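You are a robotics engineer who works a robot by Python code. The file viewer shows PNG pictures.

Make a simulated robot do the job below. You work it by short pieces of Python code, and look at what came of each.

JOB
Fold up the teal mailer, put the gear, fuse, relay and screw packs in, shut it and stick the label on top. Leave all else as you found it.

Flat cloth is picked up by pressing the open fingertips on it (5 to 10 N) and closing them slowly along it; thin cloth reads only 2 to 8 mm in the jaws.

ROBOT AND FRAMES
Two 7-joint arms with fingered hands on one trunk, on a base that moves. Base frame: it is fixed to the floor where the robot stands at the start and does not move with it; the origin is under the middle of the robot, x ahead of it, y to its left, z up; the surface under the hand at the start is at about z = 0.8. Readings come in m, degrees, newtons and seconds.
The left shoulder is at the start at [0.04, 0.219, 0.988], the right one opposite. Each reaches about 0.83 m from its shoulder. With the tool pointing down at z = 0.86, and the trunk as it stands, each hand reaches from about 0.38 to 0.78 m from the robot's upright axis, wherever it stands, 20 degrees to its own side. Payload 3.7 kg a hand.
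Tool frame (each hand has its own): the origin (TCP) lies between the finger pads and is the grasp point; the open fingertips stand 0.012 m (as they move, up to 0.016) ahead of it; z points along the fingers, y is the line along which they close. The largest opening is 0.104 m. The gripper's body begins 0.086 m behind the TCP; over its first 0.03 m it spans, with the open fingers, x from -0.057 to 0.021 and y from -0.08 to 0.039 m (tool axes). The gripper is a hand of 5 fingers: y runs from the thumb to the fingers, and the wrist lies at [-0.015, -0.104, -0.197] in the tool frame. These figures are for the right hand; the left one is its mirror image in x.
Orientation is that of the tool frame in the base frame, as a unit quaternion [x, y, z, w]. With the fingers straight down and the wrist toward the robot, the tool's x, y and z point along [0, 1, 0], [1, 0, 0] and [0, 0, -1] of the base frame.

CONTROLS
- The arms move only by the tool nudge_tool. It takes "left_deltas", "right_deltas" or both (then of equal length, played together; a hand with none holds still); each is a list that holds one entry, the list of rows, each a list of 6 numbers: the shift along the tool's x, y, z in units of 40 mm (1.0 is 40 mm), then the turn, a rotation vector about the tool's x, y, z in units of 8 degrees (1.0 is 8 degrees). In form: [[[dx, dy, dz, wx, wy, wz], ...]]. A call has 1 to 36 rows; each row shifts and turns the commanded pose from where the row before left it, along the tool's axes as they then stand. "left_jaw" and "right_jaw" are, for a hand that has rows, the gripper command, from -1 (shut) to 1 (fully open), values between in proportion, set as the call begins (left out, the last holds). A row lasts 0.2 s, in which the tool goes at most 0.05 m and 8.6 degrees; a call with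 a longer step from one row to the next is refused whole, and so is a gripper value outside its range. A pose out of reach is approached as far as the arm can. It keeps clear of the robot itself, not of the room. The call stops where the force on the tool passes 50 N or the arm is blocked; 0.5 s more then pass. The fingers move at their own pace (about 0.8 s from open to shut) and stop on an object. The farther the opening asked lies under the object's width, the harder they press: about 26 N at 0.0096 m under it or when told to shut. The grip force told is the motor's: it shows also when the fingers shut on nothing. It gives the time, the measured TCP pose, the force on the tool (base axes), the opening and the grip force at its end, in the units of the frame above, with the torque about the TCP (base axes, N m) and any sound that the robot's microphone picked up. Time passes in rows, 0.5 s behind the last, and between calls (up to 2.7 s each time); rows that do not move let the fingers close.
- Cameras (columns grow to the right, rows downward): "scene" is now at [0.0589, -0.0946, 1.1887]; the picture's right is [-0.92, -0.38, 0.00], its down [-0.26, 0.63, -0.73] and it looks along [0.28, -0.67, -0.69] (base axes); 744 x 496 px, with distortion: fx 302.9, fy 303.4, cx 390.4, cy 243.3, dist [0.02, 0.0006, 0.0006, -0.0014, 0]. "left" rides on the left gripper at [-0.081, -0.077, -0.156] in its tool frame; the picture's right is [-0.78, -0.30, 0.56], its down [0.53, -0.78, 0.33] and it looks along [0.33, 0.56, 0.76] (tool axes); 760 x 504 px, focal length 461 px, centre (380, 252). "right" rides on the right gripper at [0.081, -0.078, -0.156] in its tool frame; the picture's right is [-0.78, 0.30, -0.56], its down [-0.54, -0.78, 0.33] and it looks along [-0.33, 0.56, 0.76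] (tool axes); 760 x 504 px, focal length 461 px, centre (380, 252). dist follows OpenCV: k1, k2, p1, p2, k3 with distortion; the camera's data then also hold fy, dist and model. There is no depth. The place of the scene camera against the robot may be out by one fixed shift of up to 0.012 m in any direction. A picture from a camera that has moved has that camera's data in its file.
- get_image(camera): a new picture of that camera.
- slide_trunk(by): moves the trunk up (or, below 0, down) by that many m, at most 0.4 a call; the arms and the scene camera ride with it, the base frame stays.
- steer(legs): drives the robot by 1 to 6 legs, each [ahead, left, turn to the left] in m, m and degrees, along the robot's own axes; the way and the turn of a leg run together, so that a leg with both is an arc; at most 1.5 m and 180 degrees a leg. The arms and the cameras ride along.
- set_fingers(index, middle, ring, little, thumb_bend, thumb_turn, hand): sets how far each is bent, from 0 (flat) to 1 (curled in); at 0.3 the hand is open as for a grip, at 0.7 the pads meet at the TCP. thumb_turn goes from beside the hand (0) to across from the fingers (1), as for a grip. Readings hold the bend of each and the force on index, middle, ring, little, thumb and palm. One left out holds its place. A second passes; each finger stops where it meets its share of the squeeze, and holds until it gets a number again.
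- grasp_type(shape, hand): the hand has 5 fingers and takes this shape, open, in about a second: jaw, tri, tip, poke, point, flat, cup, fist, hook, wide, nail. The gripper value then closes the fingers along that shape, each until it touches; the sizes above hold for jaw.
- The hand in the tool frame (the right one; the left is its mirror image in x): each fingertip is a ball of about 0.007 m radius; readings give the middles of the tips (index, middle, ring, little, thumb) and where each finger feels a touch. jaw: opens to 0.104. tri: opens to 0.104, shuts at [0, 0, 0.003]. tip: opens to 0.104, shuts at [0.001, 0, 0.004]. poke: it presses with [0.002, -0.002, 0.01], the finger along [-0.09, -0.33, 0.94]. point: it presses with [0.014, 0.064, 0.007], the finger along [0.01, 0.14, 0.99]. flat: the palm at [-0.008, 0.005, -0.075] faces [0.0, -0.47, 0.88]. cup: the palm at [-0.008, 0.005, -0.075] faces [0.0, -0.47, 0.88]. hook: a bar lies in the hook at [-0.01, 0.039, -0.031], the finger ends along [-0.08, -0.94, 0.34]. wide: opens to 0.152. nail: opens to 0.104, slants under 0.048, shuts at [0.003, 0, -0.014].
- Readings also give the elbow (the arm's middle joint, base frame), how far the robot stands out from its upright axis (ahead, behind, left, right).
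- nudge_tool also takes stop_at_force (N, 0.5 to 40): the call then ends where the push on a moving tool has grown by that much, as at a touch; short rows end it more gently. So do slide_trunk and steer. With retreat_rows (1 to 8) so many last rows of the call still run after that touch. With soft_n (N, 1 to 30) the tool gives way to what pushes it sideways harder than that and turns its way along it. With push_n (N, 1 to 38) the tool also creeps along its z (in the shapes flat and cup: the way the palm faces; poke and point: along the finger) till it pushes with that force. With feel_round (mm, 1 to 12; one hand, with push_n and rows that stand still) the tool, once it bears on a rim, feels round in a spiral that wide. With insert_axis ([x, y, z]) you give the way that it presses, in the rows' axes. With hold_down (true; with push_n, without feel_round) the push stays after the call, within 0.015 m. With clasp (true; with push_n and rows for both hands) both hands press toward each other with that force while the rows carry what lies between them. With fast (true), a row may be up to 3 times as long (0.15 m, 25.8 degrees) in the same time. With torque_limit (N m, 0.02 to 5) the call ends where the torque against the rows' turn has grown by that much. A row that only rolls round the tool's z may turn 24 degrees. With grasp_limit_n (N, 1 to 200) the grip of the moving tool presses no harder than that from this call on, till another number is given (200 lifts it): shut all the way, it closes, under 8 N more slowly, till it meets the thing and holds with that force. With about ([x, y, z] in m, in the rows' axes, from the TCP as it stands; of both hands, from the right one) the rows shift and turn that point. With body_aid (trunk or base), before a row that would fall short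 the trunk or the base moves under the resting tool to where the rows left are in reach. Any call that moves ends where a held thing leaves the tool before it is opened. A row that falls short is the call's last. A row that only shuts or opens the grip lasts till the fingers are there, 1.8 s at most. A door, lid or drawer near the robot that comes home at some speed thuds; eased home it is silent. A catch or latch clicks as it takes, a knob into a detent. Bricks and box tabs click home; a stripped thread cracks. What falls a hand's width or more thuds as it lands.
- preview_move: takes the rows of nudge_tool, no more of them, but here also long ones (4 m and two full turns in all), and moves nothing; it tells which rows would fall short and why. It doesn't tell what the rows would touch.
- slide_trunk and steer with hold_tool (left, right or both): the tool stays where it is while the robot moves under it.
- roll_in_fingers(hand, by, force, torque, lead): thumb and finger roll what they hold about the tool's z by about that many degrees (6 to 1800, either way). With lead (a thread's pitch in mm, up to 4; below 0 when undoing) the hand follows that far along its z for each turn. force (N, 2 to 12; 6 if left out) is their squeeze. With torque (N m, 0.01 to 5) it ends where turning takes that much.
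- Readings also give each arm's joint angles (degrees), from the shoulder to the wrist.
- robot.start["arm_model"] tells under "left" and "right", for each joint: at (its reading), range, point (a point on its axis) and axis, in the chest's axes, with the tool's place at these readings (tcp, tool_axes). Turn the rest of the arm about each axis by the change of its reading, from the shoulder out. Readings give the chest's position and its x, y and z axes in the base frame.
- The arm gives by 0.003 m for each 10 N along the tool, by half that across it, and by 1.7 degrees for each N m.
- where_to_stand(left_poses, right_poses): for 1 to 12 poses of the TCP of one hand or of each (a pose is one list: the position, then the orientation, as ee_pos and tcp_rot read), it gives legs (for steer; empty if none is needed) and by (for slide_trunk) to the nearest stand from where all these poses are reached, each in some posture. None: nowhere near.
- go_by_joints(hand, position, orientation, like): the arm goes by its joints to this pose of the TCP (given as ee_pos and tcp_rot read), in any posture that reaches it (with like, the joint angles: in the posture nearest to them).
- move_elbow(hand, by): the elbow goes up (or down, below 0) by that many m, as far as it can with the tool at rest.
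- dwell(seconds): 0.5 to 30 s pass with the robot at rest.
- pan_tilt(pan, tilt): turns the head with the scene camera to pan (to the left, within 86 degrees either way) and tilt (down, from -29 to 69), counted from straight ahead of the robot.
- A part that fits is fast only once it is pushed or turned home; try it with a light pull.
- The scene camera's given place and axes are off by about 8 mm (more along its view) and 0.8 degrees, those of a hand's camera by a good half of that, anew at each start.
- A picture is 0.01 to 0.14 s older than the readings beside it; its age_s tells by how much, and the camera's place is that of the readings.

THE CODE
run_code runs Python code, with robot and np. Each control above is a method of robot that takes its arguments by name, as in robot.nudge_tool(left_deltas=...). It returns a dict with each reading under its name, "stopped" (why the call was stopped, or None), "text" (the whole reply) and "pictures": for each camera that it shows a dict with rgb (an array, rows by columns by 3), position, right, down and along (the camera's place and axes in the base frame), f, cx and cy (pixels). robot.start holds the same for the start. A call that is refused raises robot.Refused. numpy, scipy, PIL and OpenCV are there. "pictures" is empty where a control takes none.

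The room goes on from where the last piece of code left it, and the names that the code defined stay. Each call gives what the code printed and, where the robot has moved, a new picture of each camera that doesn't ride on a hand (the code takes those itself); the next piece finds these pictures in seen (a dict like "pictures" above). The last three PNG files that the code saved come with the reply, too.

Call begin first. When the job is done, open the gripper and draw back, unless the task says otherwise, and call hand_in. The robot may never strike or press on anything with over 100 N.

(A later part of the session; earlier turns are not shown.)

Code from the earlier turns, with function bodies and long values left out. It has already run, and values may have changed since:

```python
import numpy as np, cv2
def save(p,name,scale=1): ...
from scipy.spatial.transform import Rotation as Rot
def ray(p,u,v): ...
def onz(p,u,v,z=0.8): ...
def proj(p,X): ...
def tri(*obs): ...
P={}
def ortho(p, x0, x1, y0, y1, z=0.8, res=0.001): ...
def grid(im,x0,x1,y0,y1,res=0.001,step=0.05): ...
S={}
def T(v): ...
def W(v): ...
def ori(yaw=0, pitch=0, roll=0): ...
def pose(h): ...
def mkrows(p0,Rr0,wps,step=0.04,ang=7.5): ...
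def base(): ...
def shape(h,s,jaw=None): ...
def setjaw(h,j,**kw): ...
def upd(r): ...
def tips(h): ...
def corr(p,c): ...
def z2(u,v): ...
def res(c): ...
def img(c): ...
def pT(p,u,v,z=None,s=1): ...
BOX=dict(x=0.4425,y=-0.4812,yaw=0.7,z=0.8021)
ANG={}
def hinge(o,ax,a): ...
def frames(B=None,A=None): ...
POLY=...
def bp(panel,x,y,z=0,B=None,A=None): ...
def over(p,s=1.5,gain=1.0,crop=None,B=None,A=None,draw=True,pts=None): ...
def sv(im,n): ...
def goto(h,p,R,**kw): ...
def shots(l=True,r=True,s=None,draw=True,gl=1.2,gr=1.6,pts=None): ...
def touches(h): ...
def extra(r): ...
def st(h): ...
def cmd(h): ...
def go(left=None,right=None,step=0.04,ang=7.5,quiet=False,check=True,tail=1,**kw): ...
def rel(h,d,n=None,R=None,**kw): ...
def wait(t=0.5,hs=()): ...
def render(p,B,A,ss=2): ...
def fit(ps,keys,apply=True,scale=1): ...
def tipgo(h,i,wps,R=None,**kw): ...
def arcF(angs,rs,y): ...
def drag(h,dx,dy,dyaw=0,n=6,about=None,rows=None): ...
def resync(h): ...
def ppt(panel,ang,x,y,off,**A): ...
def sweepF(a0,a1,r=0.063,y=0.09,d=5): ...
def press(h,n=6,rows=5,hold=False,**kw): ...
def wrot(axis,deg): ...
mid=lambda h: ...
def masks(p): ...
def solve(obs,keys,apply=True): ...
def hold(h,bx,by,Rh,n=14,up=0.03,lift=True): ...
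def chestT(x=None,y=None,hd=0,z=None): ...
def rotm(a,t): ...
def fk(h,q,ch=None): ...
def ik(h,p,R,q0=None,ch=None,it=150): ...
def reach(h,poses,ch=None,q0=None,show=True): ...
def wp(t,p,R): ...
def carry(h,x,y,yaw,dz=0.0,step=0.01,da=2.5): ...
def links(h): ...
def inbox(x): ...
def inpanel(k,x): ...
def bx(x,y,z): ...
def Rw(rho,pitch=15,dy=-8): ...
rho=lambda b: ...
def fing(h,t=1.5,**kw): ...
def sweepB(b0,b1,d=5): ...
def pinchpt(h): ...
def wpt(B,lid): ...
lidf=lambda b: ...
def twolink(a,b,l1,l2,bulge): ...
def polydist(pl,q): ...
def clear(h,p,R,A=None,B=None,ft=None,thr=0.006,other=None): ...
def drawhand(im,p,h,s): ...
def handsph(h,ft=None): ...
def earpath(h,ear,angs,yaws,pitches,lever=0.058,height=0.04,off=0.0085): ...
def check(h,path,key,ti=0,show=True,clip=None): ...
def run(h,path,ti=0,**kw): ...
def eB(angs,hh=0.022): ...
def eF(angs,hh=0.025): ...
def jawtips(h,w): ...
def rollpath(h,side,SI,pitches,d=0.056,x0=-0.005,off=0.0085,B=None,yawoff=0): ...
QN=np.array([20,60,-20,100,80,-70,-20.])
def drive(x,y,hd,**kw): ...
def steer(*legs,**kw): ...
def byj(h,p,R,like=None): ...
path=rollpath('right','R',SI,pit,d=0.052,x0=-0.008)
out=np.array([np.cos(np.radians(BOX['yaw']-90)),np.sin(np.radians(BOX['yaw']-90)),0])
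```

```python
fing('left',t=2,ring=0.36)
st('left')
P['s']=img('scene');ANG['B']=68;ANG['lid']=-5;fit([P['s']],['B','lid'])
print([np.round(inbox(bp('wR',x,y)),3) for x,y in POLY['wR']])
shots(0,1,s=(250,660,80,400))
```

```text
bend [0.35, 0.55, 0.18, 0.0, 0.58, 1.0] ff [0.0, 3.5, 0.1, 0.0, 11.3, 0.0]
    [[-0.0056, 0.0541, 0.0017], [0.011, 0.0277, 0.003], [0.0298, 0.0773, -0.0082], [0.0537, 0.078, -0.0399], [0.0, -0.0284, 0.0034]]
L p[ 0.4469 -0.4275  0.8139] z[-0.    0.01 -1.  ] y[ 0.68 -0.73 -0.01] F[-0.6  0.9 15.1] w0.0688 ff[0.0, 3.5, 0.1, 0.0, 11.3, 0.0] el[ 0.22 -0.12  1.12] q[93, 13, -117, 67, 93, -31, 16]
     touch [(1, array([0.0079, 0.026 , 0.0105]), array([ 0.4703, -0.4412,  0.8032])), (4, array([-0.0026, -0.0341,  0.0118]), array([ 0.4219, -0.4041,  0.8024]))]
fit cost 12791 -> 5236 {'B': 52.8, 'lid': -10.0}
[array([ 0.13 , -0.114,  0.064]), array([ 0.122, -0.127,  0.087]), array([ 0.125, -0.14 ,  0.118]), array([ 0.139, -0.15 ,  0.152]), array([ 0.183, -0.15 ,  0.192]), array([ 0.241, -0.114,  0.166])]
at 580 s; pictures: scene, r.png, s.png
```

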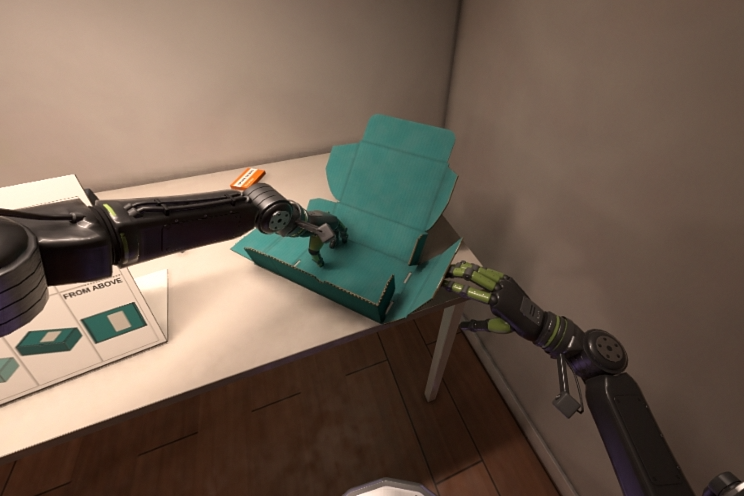

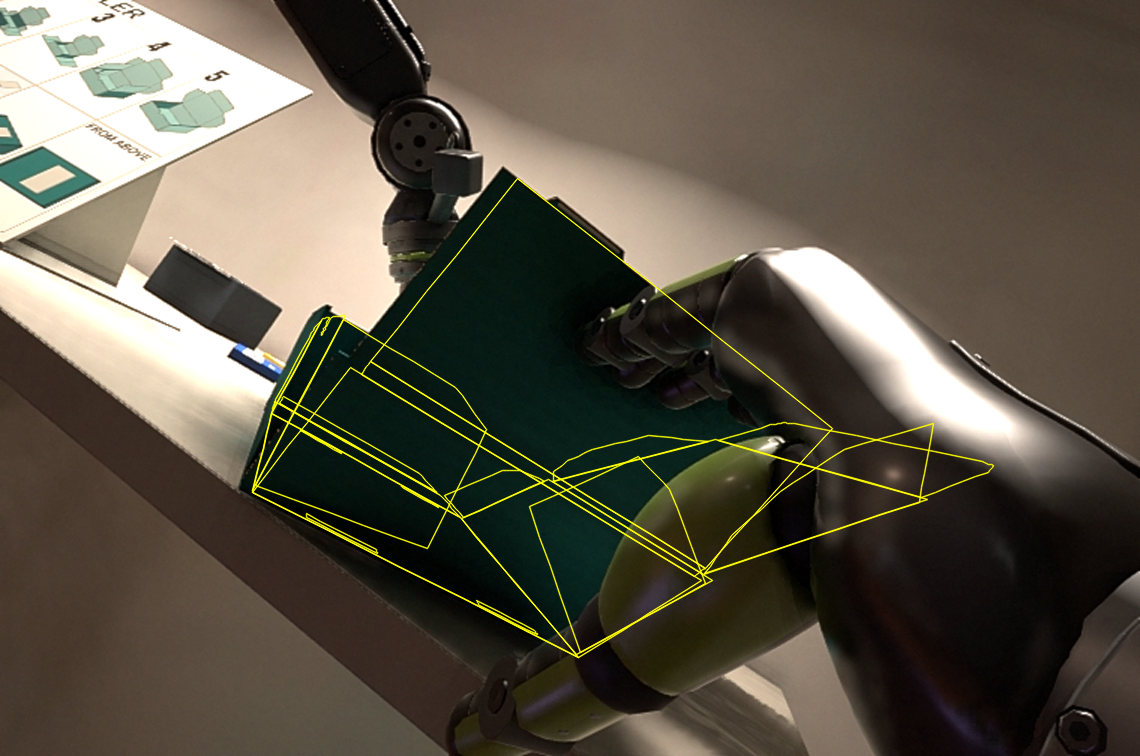

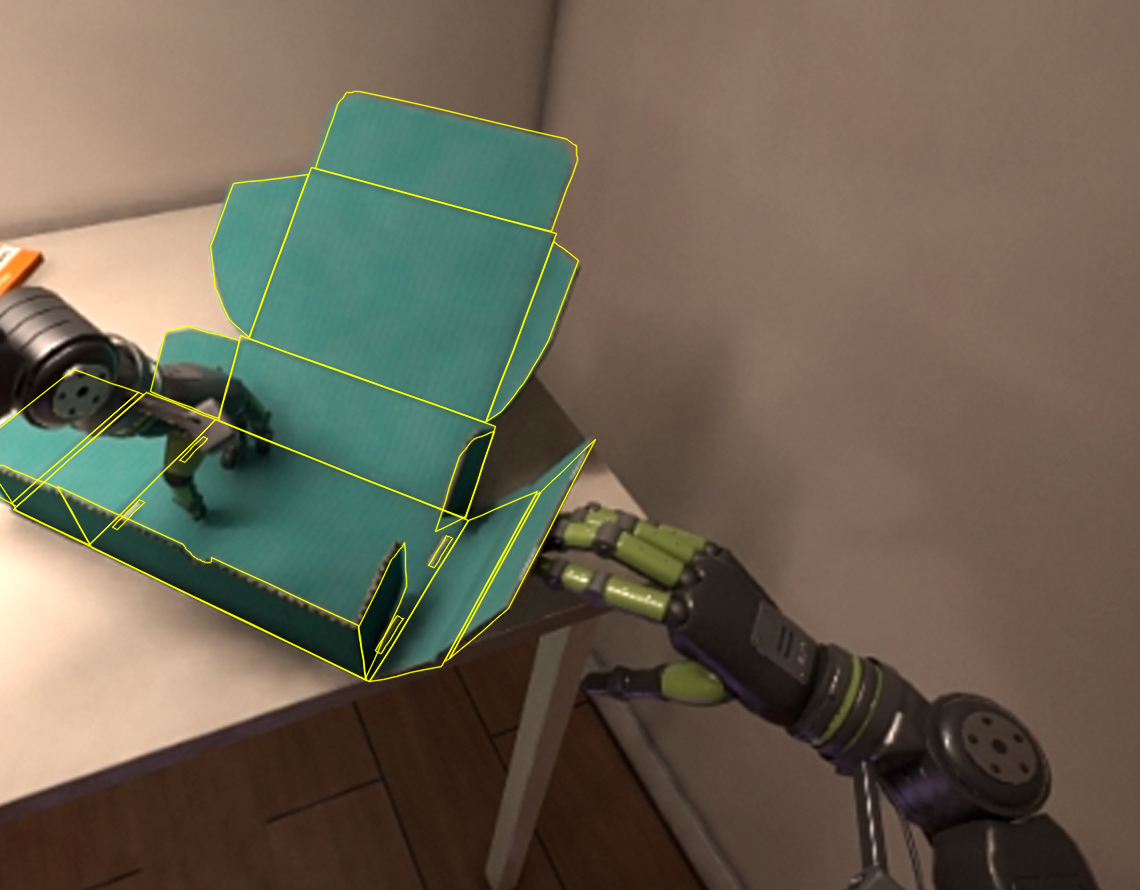

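```python
run('right',path[1:6][::-1],ti=1)
p0,R0_,_=path[1]
tipgo('right',1,[(p0+out*0.06,R0_,4)])
fing('left',t=2,ring=0.54,little=0.1)
st('left')
P['s']=img('scene');ANG.update(SR=15,IR=5);fit([P['s']],['SR','IR','B','lid'])
shots(0,1,s=(250,660,80,400))
```

```text
R p[ 0.171  -0.6431  0.7425] err[0.7 0.8 0.2] z[ 0.7   0.64 -0.31] y[0.23 0.2  0.95] F[-0.5 -0.6  0.2] w0.0974 ff[0.0, 0.0, 0.0, 0.0, 0.0, 0.0] el[-0.21 -0.65  0.82] q[-16, 11, 25, 81, 130, -82, -112]
     tip [ 0.1951 -0.6369  0.7976]
R p[ 0.1267 -0.6842  0.7412] err[ 0.3  0.4 -0.1] z[ 0.7   0.64 -0.31] y[0.23 0.21 0.95] F[-0.6  0.5 -0.4] w0.0974 ff[0.1, 0.0, 0.0, 0.1, 0.0, 0.0] el[-0.23 -0.67  0.82] q[-20, 15, 29, 78, 135, -88, -113]
     tip [ 0.151  -0.6778  0.7963]
   bend [0.35, 0.55, 0.41, 0.09, 0.5, 1.0] ff [0.0, 2.8, 0.0, 0.1, 12.2, 0.0]
    [[-0.0056, 0.0541, 0.0017], [0.011, 0.0277, 0.003], [0.0273, 0.0431, 0.0025], [0.0499, 0.0705, -0.0298], [0.0013, -0.0297, 0.0026]]
L p[ 0.4467 -0.4275  0.814 ] z[-0.01  0.01 -1.  ] y[ 0.68 -0.73 -0.01] F[-0.1  1.  14.8] w0.0693 ff[0.0, 2.8, 0.0, 0.1, 12.2, 0.0] el[ 0.22 -0.13  1.12] q[93, 13, -117, 67, 93, -31, 16]
     touch [(1, array([0.0083, 0.026 , 0.011 ]), array([ 0.4704, -0.4408,  0.8028])), (4, array([-0.0025, -0.0328,  0.0116]), array([ 0.4226, -0.405 ,  0.8027]))]
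fit cost 8714 -> 4808 {'SR': 36.5, 'IR': 3.3, 'B': 53.3, 'lid': -10.7}
at 593 s; pictures: scene, r.png, s.png
```

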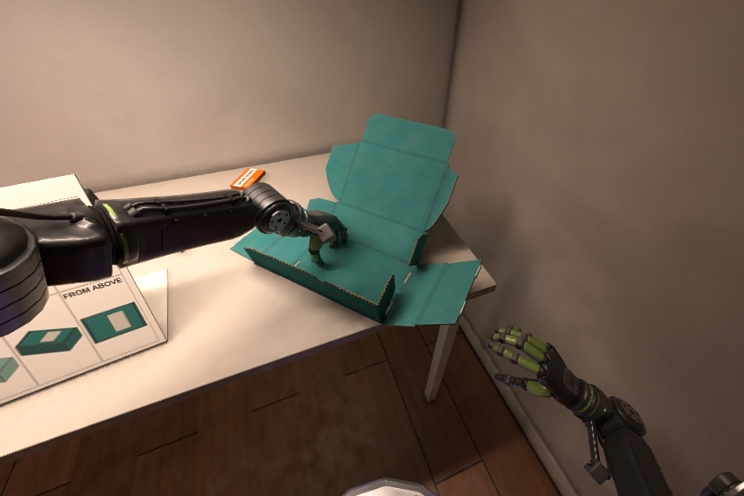

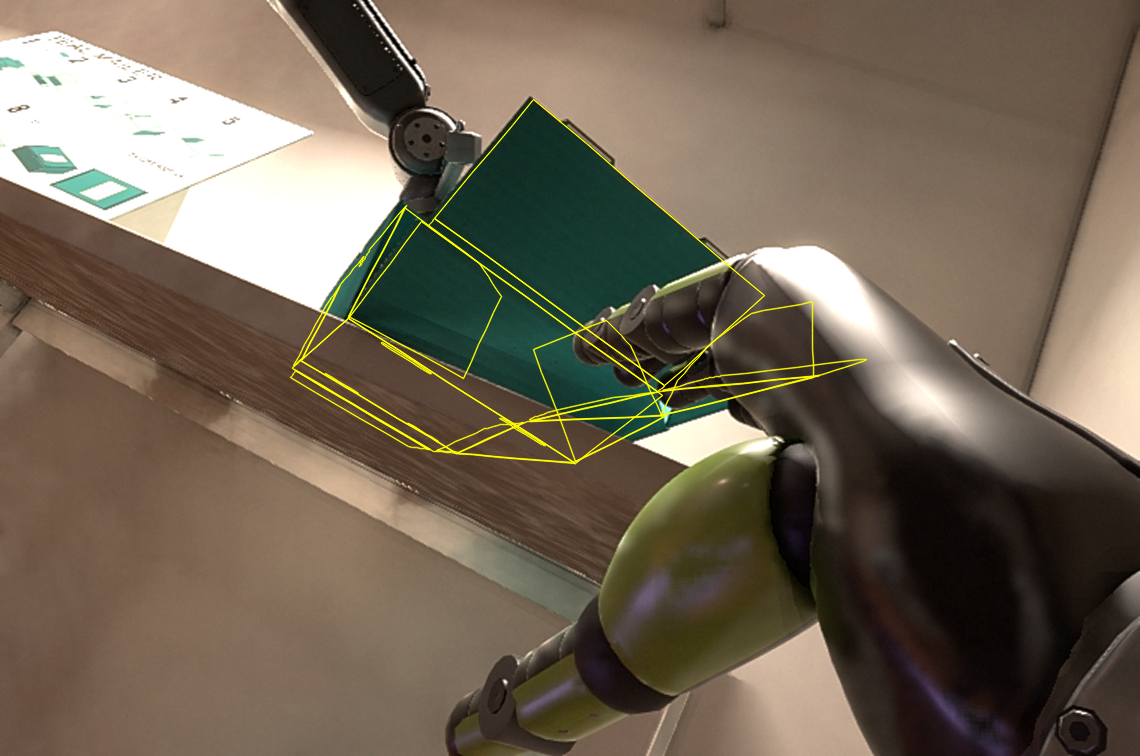

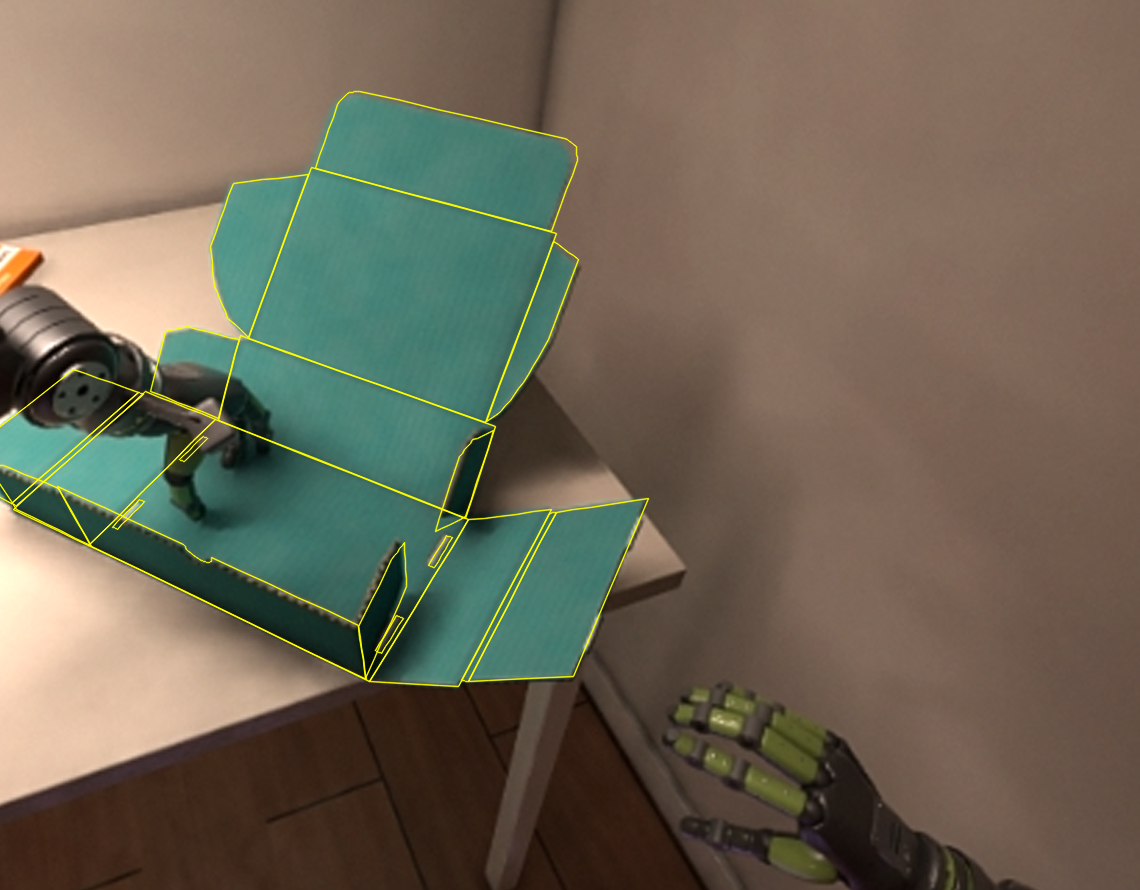

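```python
def boxR(): return wrot('z',BOX['yaw'])
def earpinch(B,tilt,side='R'):
    sy=1 if side=='L' else -1
    p=ppt('eB'+side,None,0.082+0.046,sy*(0.122+0.056),0,B=B)
    R=boxR()@wrot('y',-tilt)@ori(-sy*90,0)
    return p,R
ft=jawtips('right',0.035)
for B_,tl in ((53,25),(60,29),(68,34),(77,40)):
    p,R=earpinch(B_,tl);q,e,pts=ik('right',p,R,QN)
    print(B_,np.round(inbox(p),3),np.round(boxR().T@R[:,2],2),np.round(q),'%.3f'%e,clear('right',p,R,{'B':B_},ft=jawtips('right',0.002),thr=0.012))
p,R=earpinch(53,25)
for s_ in (0,0.03,0.06,0.09): print(s_,clear('right',p-R[:,2]*s_,R,ft=ft,thr=0.012))
```

```text
53 [ 0.065 -0.122  0.07 ] [ 0.42 -0.   -0.91] [ 42.  40. -39. 114.  39. -77.  -8.] 0.000 {'f2/eBR': 1, 'th/eBR': 1, 'f0/eBR': 0, 'f1/eBR': 0}
60 [ 0.057 -0.122  0.068] [ 0.48  0.   -0.87] [ 40.  40. -41. 117.  33. -78.  -6.] 0.000 {'f2/eBR': 1, 'th/eBR': 1, 'f0/eBR': 0, 'f3/eBR': 12, 'f1/eBR': 0}
68 [ 0.047 -0.122  0.064] [ 0.56  0.   -0.83] [ 38.  39. -43. 120.  25. -79.  -5.] 0.000 {'f2/eBR': 1, 'th/eBR': 1, 'f0/eBR': 0, 'f3/eBR': 11, 'f1/eBR': 0}
77 [ 0.038 -0.122  0.057] [ 0.64  0.   -0.77] [ 36.  37. -46. 123.  15. -80.  -5.] 0.000 {'f2/eBR': 1, 'th/eBR': 1, 'f0/eBR': 0, 'f3/eBR': 10, 'f1/eBR': 0}
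0 {}
0.03 {}
0.06 {}
0.09 {}
at 593 s; pictures: none, as the robot has not moved
```

```python
from scipy.spatial.transform import Slerp
def sweep(h,wps,ft=None,thr=0.012,A=None,n=6):
    p,R=cmd(h);worst={}
    for i,w in enumerate(wps):
        p2,R2=np.array(w[0],float),(w[1] if w[1] is not None else R)
        sl=Slerp([0,1],Rot.from_matrix([R,R2]))
        for t in np.linspace(0,1,n+1)[1:]:
            for k,v in clear(h,p+(p2-p)*t,sl(t).as_matrix(),A,ft=ft,thr=thr).items():
                if k not in worst or v<worst[k][0]: worst[k]=(v,i)
        p,R=p2,R2
    return worst
setjaw('right',-0.3)
p,R=earpinch(53,25)
wps=[(np.array([0.12,-0.69,0.88]),ori(42,50)),(np.array([0.17,-0.66,0.97]),ori(42,25)),(p-R[:,2]*0.085,R),(p-R[:,2]*0.04,R)]
w=sweep('right',wps);print(w)
if not w: go(right=wps)
shots(0,1,s=(250,660,80,400))
```

```text
{}
R p[ 0.3368 -0.5854  0.9101] err[ 0.7 -1.   1.3] z[ 0.28 -0.31 -0.91] y[0.74 0.67 0.  ] F[-1.3 -0.7 -0.1] w0.0356 ff[0.0, 0.0, 0.0, 0.0, 0.0, 0.1] el[ 0.06 -0.82  1.23] q[-60, 136, 48, 118, 52, -40, 40]
at 601 s; pictures: scene, r.png, s.png
```

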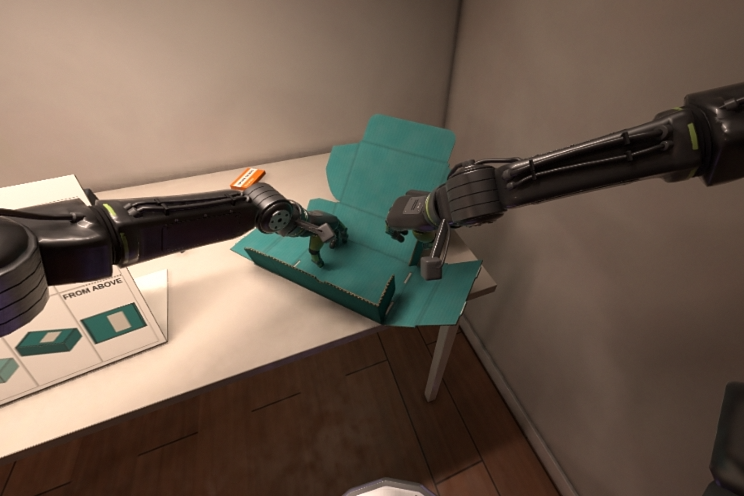

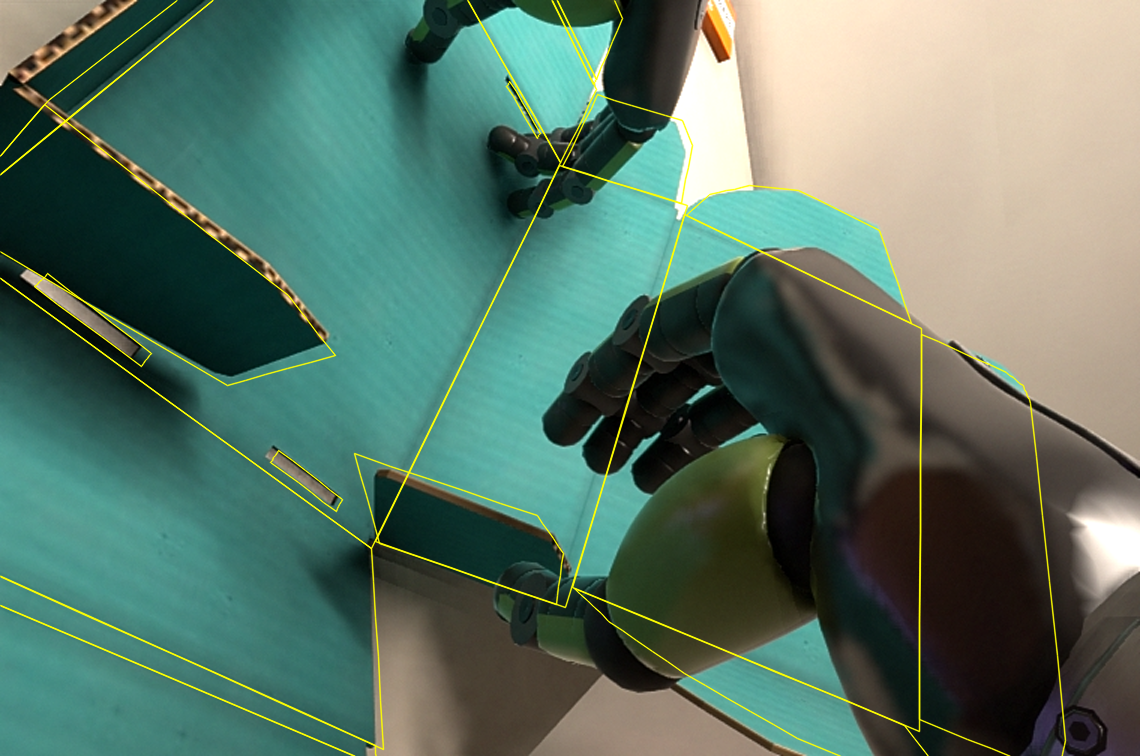

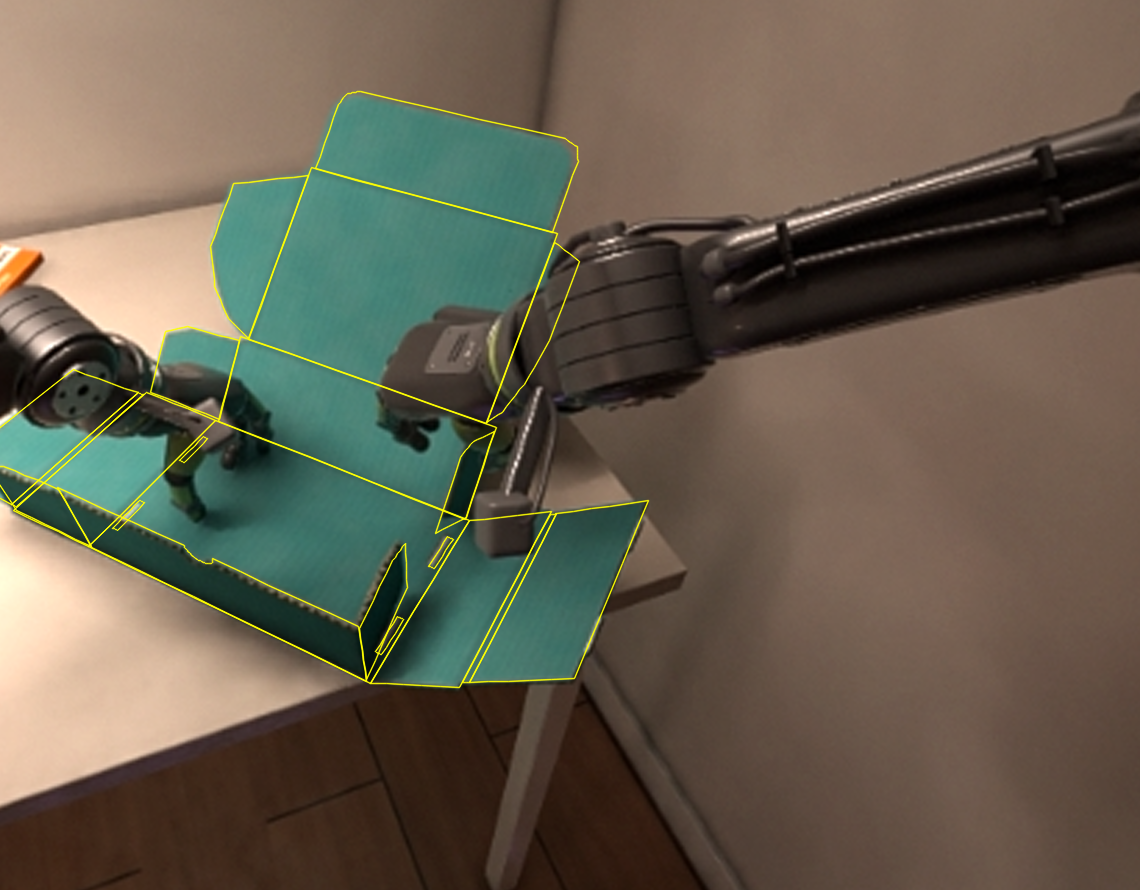

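```python
ANG['eBR']=88
def earpinch(B,tilt,side='R'):
    sy=1 if side=='L' else -1
    p=ppt('eB'+side,None,0.082+0.046,sy*(0.122+0.052),0,B=B)
    R=boxR()@wrot('y',-tilt)@ori(-sy*90,0)
    return p+R[:,1]*0.003,R
p,R=earpinch(54,25)
go(right=[(p,R,4)],stop_at_force=4)
setjaw('right',-1,grasp_limit_n=4);wait(0.8,['right'])
go(right=[earpinch(b,25+(b-54)*0.7)+(1,) for b in (57,60,63,66,69,72,75,77)],stop_at_force=8)
ANG['B']=77;P['s']=img('scene');fit([P['s']],['B','lid'])
st('left')
shots(0,1,s=(250,660,80,400))
```

```text
R p[ 0.3503 -0.598   0.8694] err[ 0.6 -0.4 -0.5] z[ 0.28 -0.31 -0.91] y[0.74 0.67 0.  ] F[-0.4  0.4  0.2] w0.0356 ff[0.0, 0.0, 0.0, 0.0, 0.1, 0.1] el[ 0.07 -0.81  1.21] q[-64, 138, 44, 114, 45, -36, 44]
R p[ 0.3501 -0.598   0.8693] err[ 0.3 -0.4 -0.6] z[ 0.28 -0.31 -0.91] y[ 0.74  0.68 -0.  ] F[0.4 0.1 0.5] w0.0 ff[1.0, 0.3, 3.3, 0.0, 4.2, 0.0] el[ 0.07 -0.81  1.21] q[-64, 138, 44, 114, 45, -35, 44]
     touch [(0, array([ 0.0057, -0.0022,  0.0046]), array([ 0.3463, -0.5971,  0.8627])), (1, array([-0.0109, -0.0024,  0.0038]), array([ 0.3561, -0.6081,  0.8704])), (2, array([-0.0289, -0.0024,  0.0008]), array([ 0.3663, -0.6192,  0.8807])), (4, array([ 0.    , -0.0051,  0.0022]), array([ 0.347 , -0.6021,  0.8673]))]
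R p[ 0.3337 -0.5815  0.8615] err[ 1.  -2.5  2.9] z[ 0.44 -0.48 -0.75] y[0.74 0.67 0.  ] F[1.4 1.  4. ] w0.0 ff[0.9, 0.6, 4.1, 0.1, 4.8, 0.1] el[ 0.11 -0.78  1.21] q[-67, 147, 40, 123, 20, -57, 64]
     touch [(0, array([ 0.0057, -0.0021,  0.0042]), array([ 0.3311, -0.5817,  0.8546])), (1, array([-0.0102, -0.0019,  0.0042]), array([ 0.3393, -0.5905,  0.865 ])), (2, array([-0.0293, -0.0018,  0.0014]), array([ 0.3478, -0.5998,  0.8796])), (4, array([-0.0013, -0.0052,  0.0031]), array([ 0.3319, -0.5872,  0.86  ]))]
fit cost 5833 -> 5195 {'B': 71.9, 'lid': -7.2}
L p[ 0.4473 -0.4273  0.814 ] z[-0.01  0.01 -1.  ] y[ 0.68 -0.74 -0.01] F[-1.5  1.6 16.2] w0.0698 ff[0.0, 2.9, 0.0, 0.0, 13.2, 0.0] el[ 0.22 -0.13  1.12] q[92, 13, -117, 67, 93, -31, 16]
     touch [(1, array([0.0082, 0.0246, 0.0104]), array([ 0.4699, -0.4398,  0.8033])), (4, array([-0.0037, -0.0332,  0.012 ]), array([ 0.422 , -0.4053,  0.8024]))]
at 608 s; pictures: scene, r.png, s.png
```

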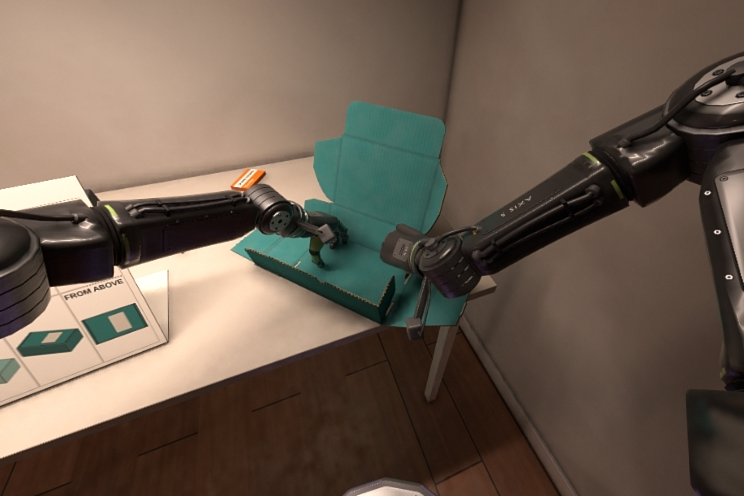

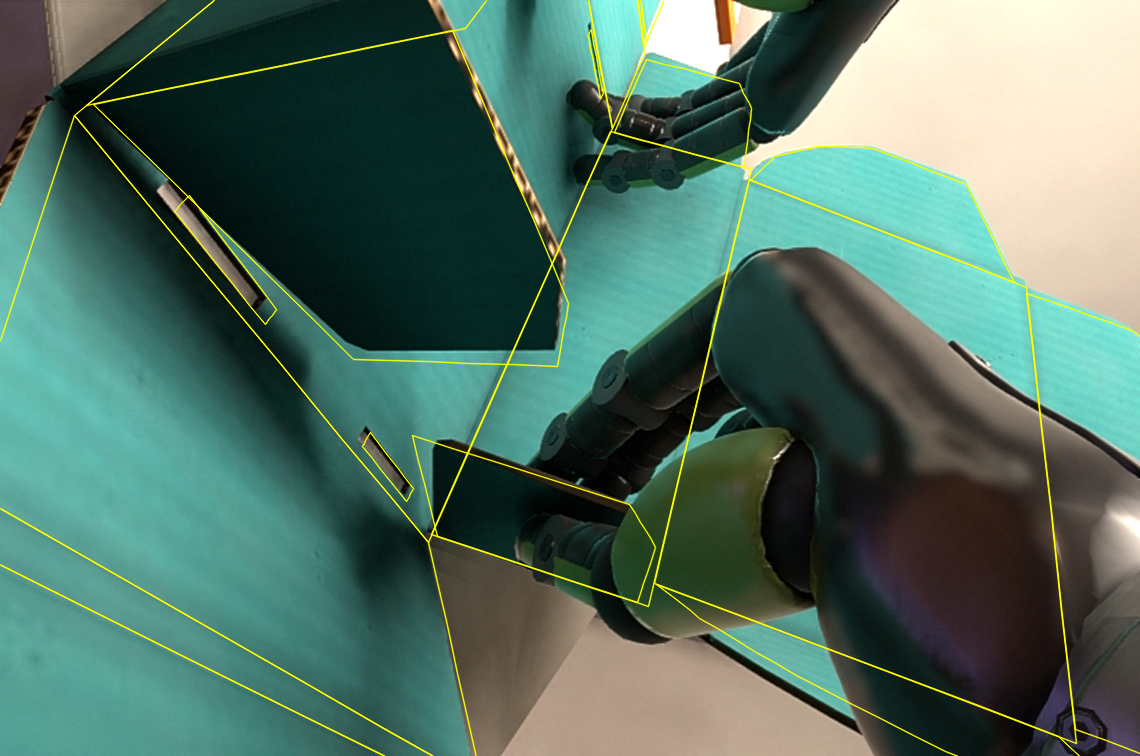

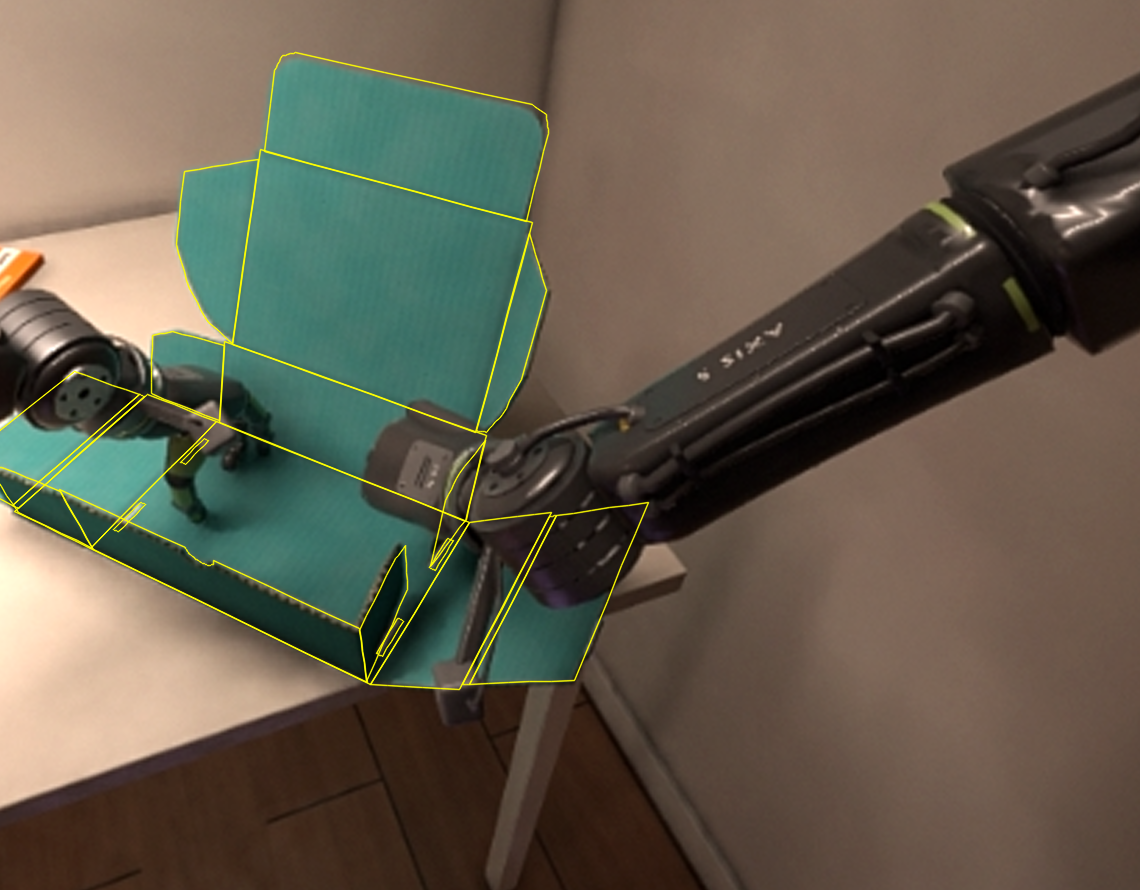

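```python
setjaw('right',-0.35);wait(1.0,['right'])
P['s']=img('scene');fit([P['s']],['B','lid'])
print([np.round(inbox(bp('wR',x,y)),3) for x,y in POLY['wR']]);print([np.round(inbox(bp('eBR',x,y)),3) for x,y in POLY['eBR']])
shots(0,1,s=(250,660,80,400))
```

```text
R p[ 0.3328 -0.5818  0.8591] err[ 0.1 -2.9  0.5] z[ 0.44 -0.48 -0.76] y[0.74 0.67 0.  ] F[-0.2 -0.4 -0.3] w0.0342 ff[0.0, 0.1, 0.0, 0.0, 0.1, 0.0] el[ 0.1  -0.78  1.21] q[-68, 146, 40, 123, 20, -57, 64]
fit cost 9570 -> 5086 {'B': 61.4, 'lid': -9.1}
[array([ 0.12 , -0.114,  0.07 ]), array([ 0.109, -0.127,  0.092]), array([ 0.107, -0.14 ,  0.123]), array([ 0.114, -0.15 ,  0.158]), array([ 0.151, -0.15 ,  0.206]), array([ 0.213, -0.114,  0.19 ])]
[array([ 0.083, -0.122,  0.002]), array([ 0.015, -0.125,  0.039]), array([ 0.043, -0.125,  0.09 ]), array([ 0.068, -0.124,  0.089]), array([ 0.118, -0.122,  0.066])]
at 611 s; pictures: scene, r.png, s.png
```

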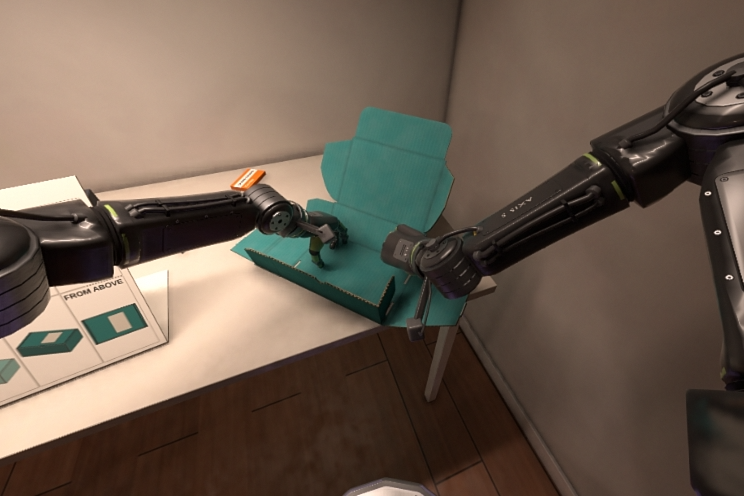

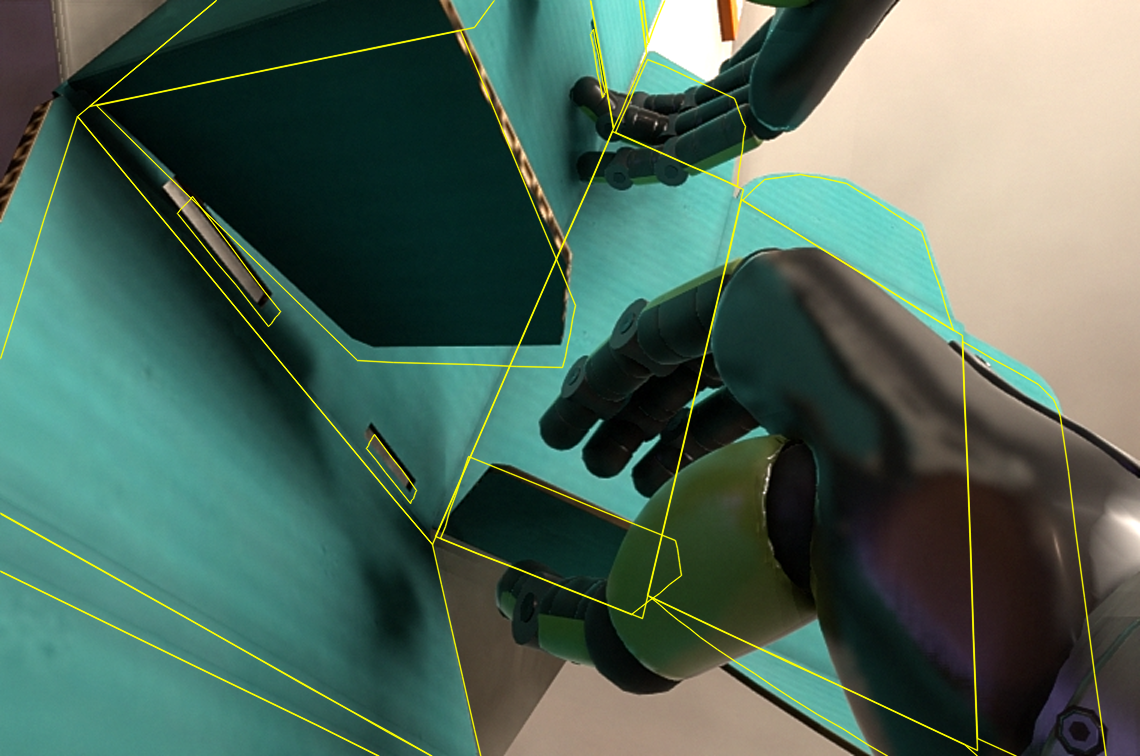

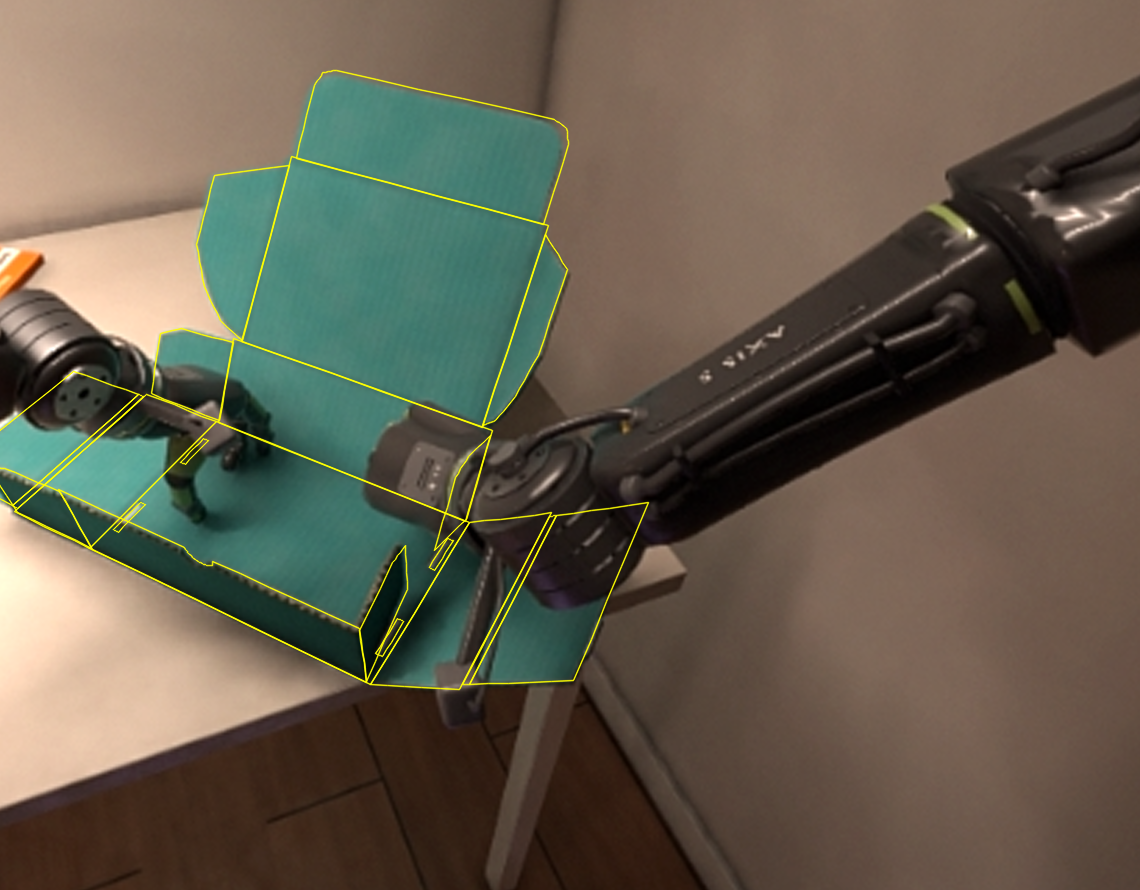

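```python
def pv(h,wps):
    p,R=cmd(h);rows=mkrows(p,R,wps,0.04,7.5)
    t=robot.preview_move(**{h+'_deltas':[rows[:36]]})['text'];return t.split('\n')[0][:230]
def earpinch(B,tilt,pitch=0,side='R',lever=0.056,hh=0.046):
    sy=1 if side=='L' else -1
    p=ppt('eB'+side,None,0.082+hh,sy*(0.122+lever),0,B=B)
    R=boxR()@wrot('y',-tilt)@ori(-sy*90,pitch)
    return p+R[:,1]*0.003,R
for tl,pt in ((25,0),(30,0),(35,0),(25,-10),(30,-10),(30,10)):
    wps=[earpinch(b,tl,pt) for b in (61,70,80,90)]
    p,R=wps[-1]
    print(tl,pt,pv('right',wps),clear('right',p,R,{'B':90,'lid':-3},ft=jawtips('right',0.002),thr=0.008))
```

```text
25 0 every row is in reach {'f2/eBR': 3, 'th/eBR': -2, 'f0/eBR': 3, 'f3/eBR': 5, 'f1/eBR': 3, 'palm/wR': 7}
30 0 every row is in reach {'f2/eBR': 3, 'th/eBR': -2, 'f0/eBR': 3, 'f3/eBR': 5, 'f1/eBR': 3}
35 0 every row is in reach {'f2/eBR': 3, 'th/eBR': -2, 'f0/eBR': 3, 'f3/eBR': 7, 'f1/eBR': 3}
25 -10 right hand would fall short: row 6 (row 6: joint 1, 2 at its end (1 is at the shoulder); short by 0.003 m and 0.0 degrees; another posture of the arm reaches the last pose; with body_aid the robot looks for a place from which the  {'f2/eBR': 3, 'th/eBR': -1, 'f0/eBR': 2, 'f3/eBR': 7, 'f1/eBR': 2}
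30 -10 right hand would fall short: row 4, 5 (row 4: joint 1, 2 at its end (1 is at the shoulder); short by 0.005 m and 0.0 degrees; another posture of the arm reaches the last pose; with body_aid the robot looks for a place from which t {'f2/eBR': 3, 'th/eBR': -1, 'f0/eBR': 2, 'f3/eBR': 7, 'f1/eBR': 2}
30 10 every row is in reach {'f2/eBR': 3, 'th/eBR': -3, 'f0/eBR': 4, 'f3/eBR': 4, 'f1/eBR': 3, 'palm/wR': 7}
at 611 s; pictures: scene
```

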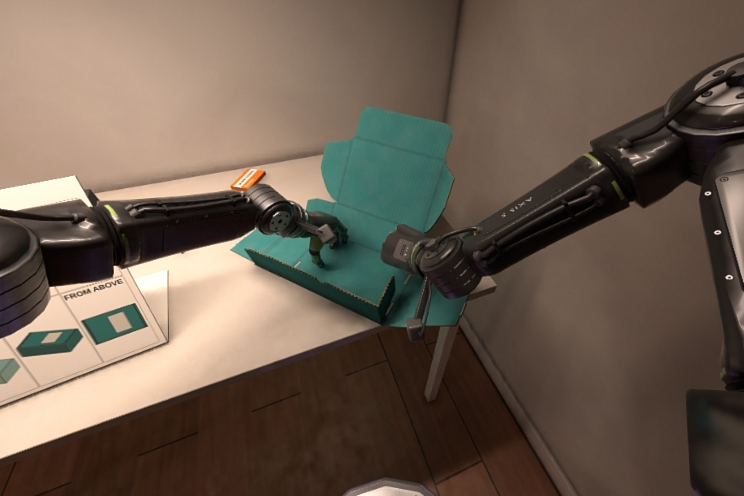

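```python
ANG['eBR']=89
p,R=earpinch(61,14);print(clear('right',p,R,thr=0.008))
go(right=[(p,R,5)],stop_at_force=4)
setjaw('right',-1,grasp_limit_n=7);wait(0.8,['right'])
go(right=[earpinch(b,14+(b-61)*0.7)+(1,) for b in (64,67,70,73,76,79,82,85,88,90.5)],stop_at_force=9)
ANG['B']=88;ANG['lid']=-2;P['s']=img('scene');fit([P['s']],['B','lid'])
sv(over(P['s'],s=2.8,crop=(250,660,80,400)),'s0.png')
wait(2)
setjaw('right',-0.35);wait(1.5,['right','left'])
ANG['B']=78;P['s']=img('scene');fit([P['s']],['B','lid'])
print([np.round(inbox(bp('wR',x,y)),3) for x,y in POLY['wR']]);print([np.round(inbox(bp('eBR',x,y)),3) for x,y in POLY['eBR']])
shots(0,1,s=(250,660,80,400))
```

```text
{}
R p[ 0.3439 -0.589   0.8677] err[ 1.4 -0.5 -1.8] z[ 0.16 -0.18 -0.97] y[0.74 0.67 0.  ] F[-0.3  0.3 -0.2] w0.0342 ff[0.0, 0.0, 0.1, 0.0, 0.0, 0.1] el[ 0.07 -0.78  1.25] q[-55, 145, 31, 110, 59, -18, 45]
R p[ 0.3441 -0.5889  0.8676] err[ 1.6 -0.4 -1.9] z[ 0.16 -0.18 -0.97] y[ 0.74  0.67 -0.  ] F[ 0.9  0.6 -0.3] w0.0001 ff[3.6, 1.4, 1.5, 0.0, 6.1, 0.1] el[ 0.08 -0.79  1.25] q[-55, 145, 31, 110, 58, -18, 45]
     touch [(0, array([ 0.0056, -0.0025,  0.0034]), array([ 0.3391, -0.5872,  0.8629])), (1, array([-0.01  , -0.0017,  0.0028]), array([ 0.3498, -0.5977,  0.8673])), (2, array([-0.0287, -0.0012,  0.0007]), array([ 0.3621, -0.6104,  0.8739])), (4, array([-0.0002, -0.0051,  0.0036]), array([ 0.341 , -0.5931,  0.8642]))]
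R p[ 0.3234 -0.5688  0.8503] err[ 0.9 -2.3  2.7] z[ 0.39 -0.41 -0.82] y[0.74 0.67 0.01] F[ 1.6 -1.6  4.1] w0.0002 ff[3.5, 1.7, 1.6, 0.5, 6.5, 0.0] el[ 0.1  -0.78  1.21] q[-67, 146, 40, 123, 23, -52, 66]
     touch [(0, array([ 0.006 , -0.0019,  0.0037]), array([ 0.3201, -0.5679,  0.8438])), (1, array([-0.0109, -0.0024,  0.0032]), array([ 0.3289, -0.5784,  0.8538])), (2, array([-0.0277, -0.0011,  0.001 ]), array([ 0.3383, -0.5869,  0.8651])), (3, array([-0.0398, -0.0012, -0.0082]), array([ 0.3414, -0.5906,  0.8796])), (4, array([-0.001 , -0.0053,  0.002 ]), array([ 0.3208, -0.5738,  0.8492]))]
fit cost 9627 -> 5361 {'B': 79.3, 'lid': 2.8}
R p[ 0.3235 -0.5678  0.8506] err[ 1.  -1.4  3. ] z[ 0.39 -0.41 -0.83] y[0.74 0.68 0.01] F[-1.1 -0.4  0.5] w0.0328 ff[0.1, 0.0, 0.0, 0.1, 0.1, 0.0] el[ 0.1  -0.78  1.21] q[-66, 146, 40, 123, 23, -51, 65]
L p[ 0.4478 -0.4279  0.8138] z[-0.01  0.01 -1.  ] y[ 0.68 -0.74 -0.01] F[-0.4  1.8 15.9] w0.0691 ff[0.0, 3.8, 0.1, 0.1, 12.2, 0.0] el[ 0.22 -0.13  1.12] q[93, 13, -117, 68, 93, -31, 16]
     touch [(1, array([0.0076, 0.0253, 0.0108]), array([ 0.4705, -0.4413,  0.8028])), (4, array([-0.0032, -0.0326,  0.0127]), array([ 0.4234, -0.406 ,  0.8014]))]
fit cost 16455 -> 5726 {'B': 45.6, 'lid': 11.3}
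[array([ 0.138, -0.113,  0.057]), array([ 0.124, -0.127,  0.078]), array([ 0.12 , -0.14 ,  0.108]), array([ 0.125, -0.15 ,  0.145]), array([ 0.157, -0.15 ,  0.195]), array([ 0.22 , -0.113,  0.184])]
[array([ 0.083, -0.122,  0.001]), array([ 0.028, -0.123,  0.055]), array([ 0.069, -0.123,  0.097]), array([ 0.092, -0.123,  0.089]), array([ 0.134, -0.122,  0.054])]
at 624 s; pictures: scene, s0.png, r.png, s.png
```

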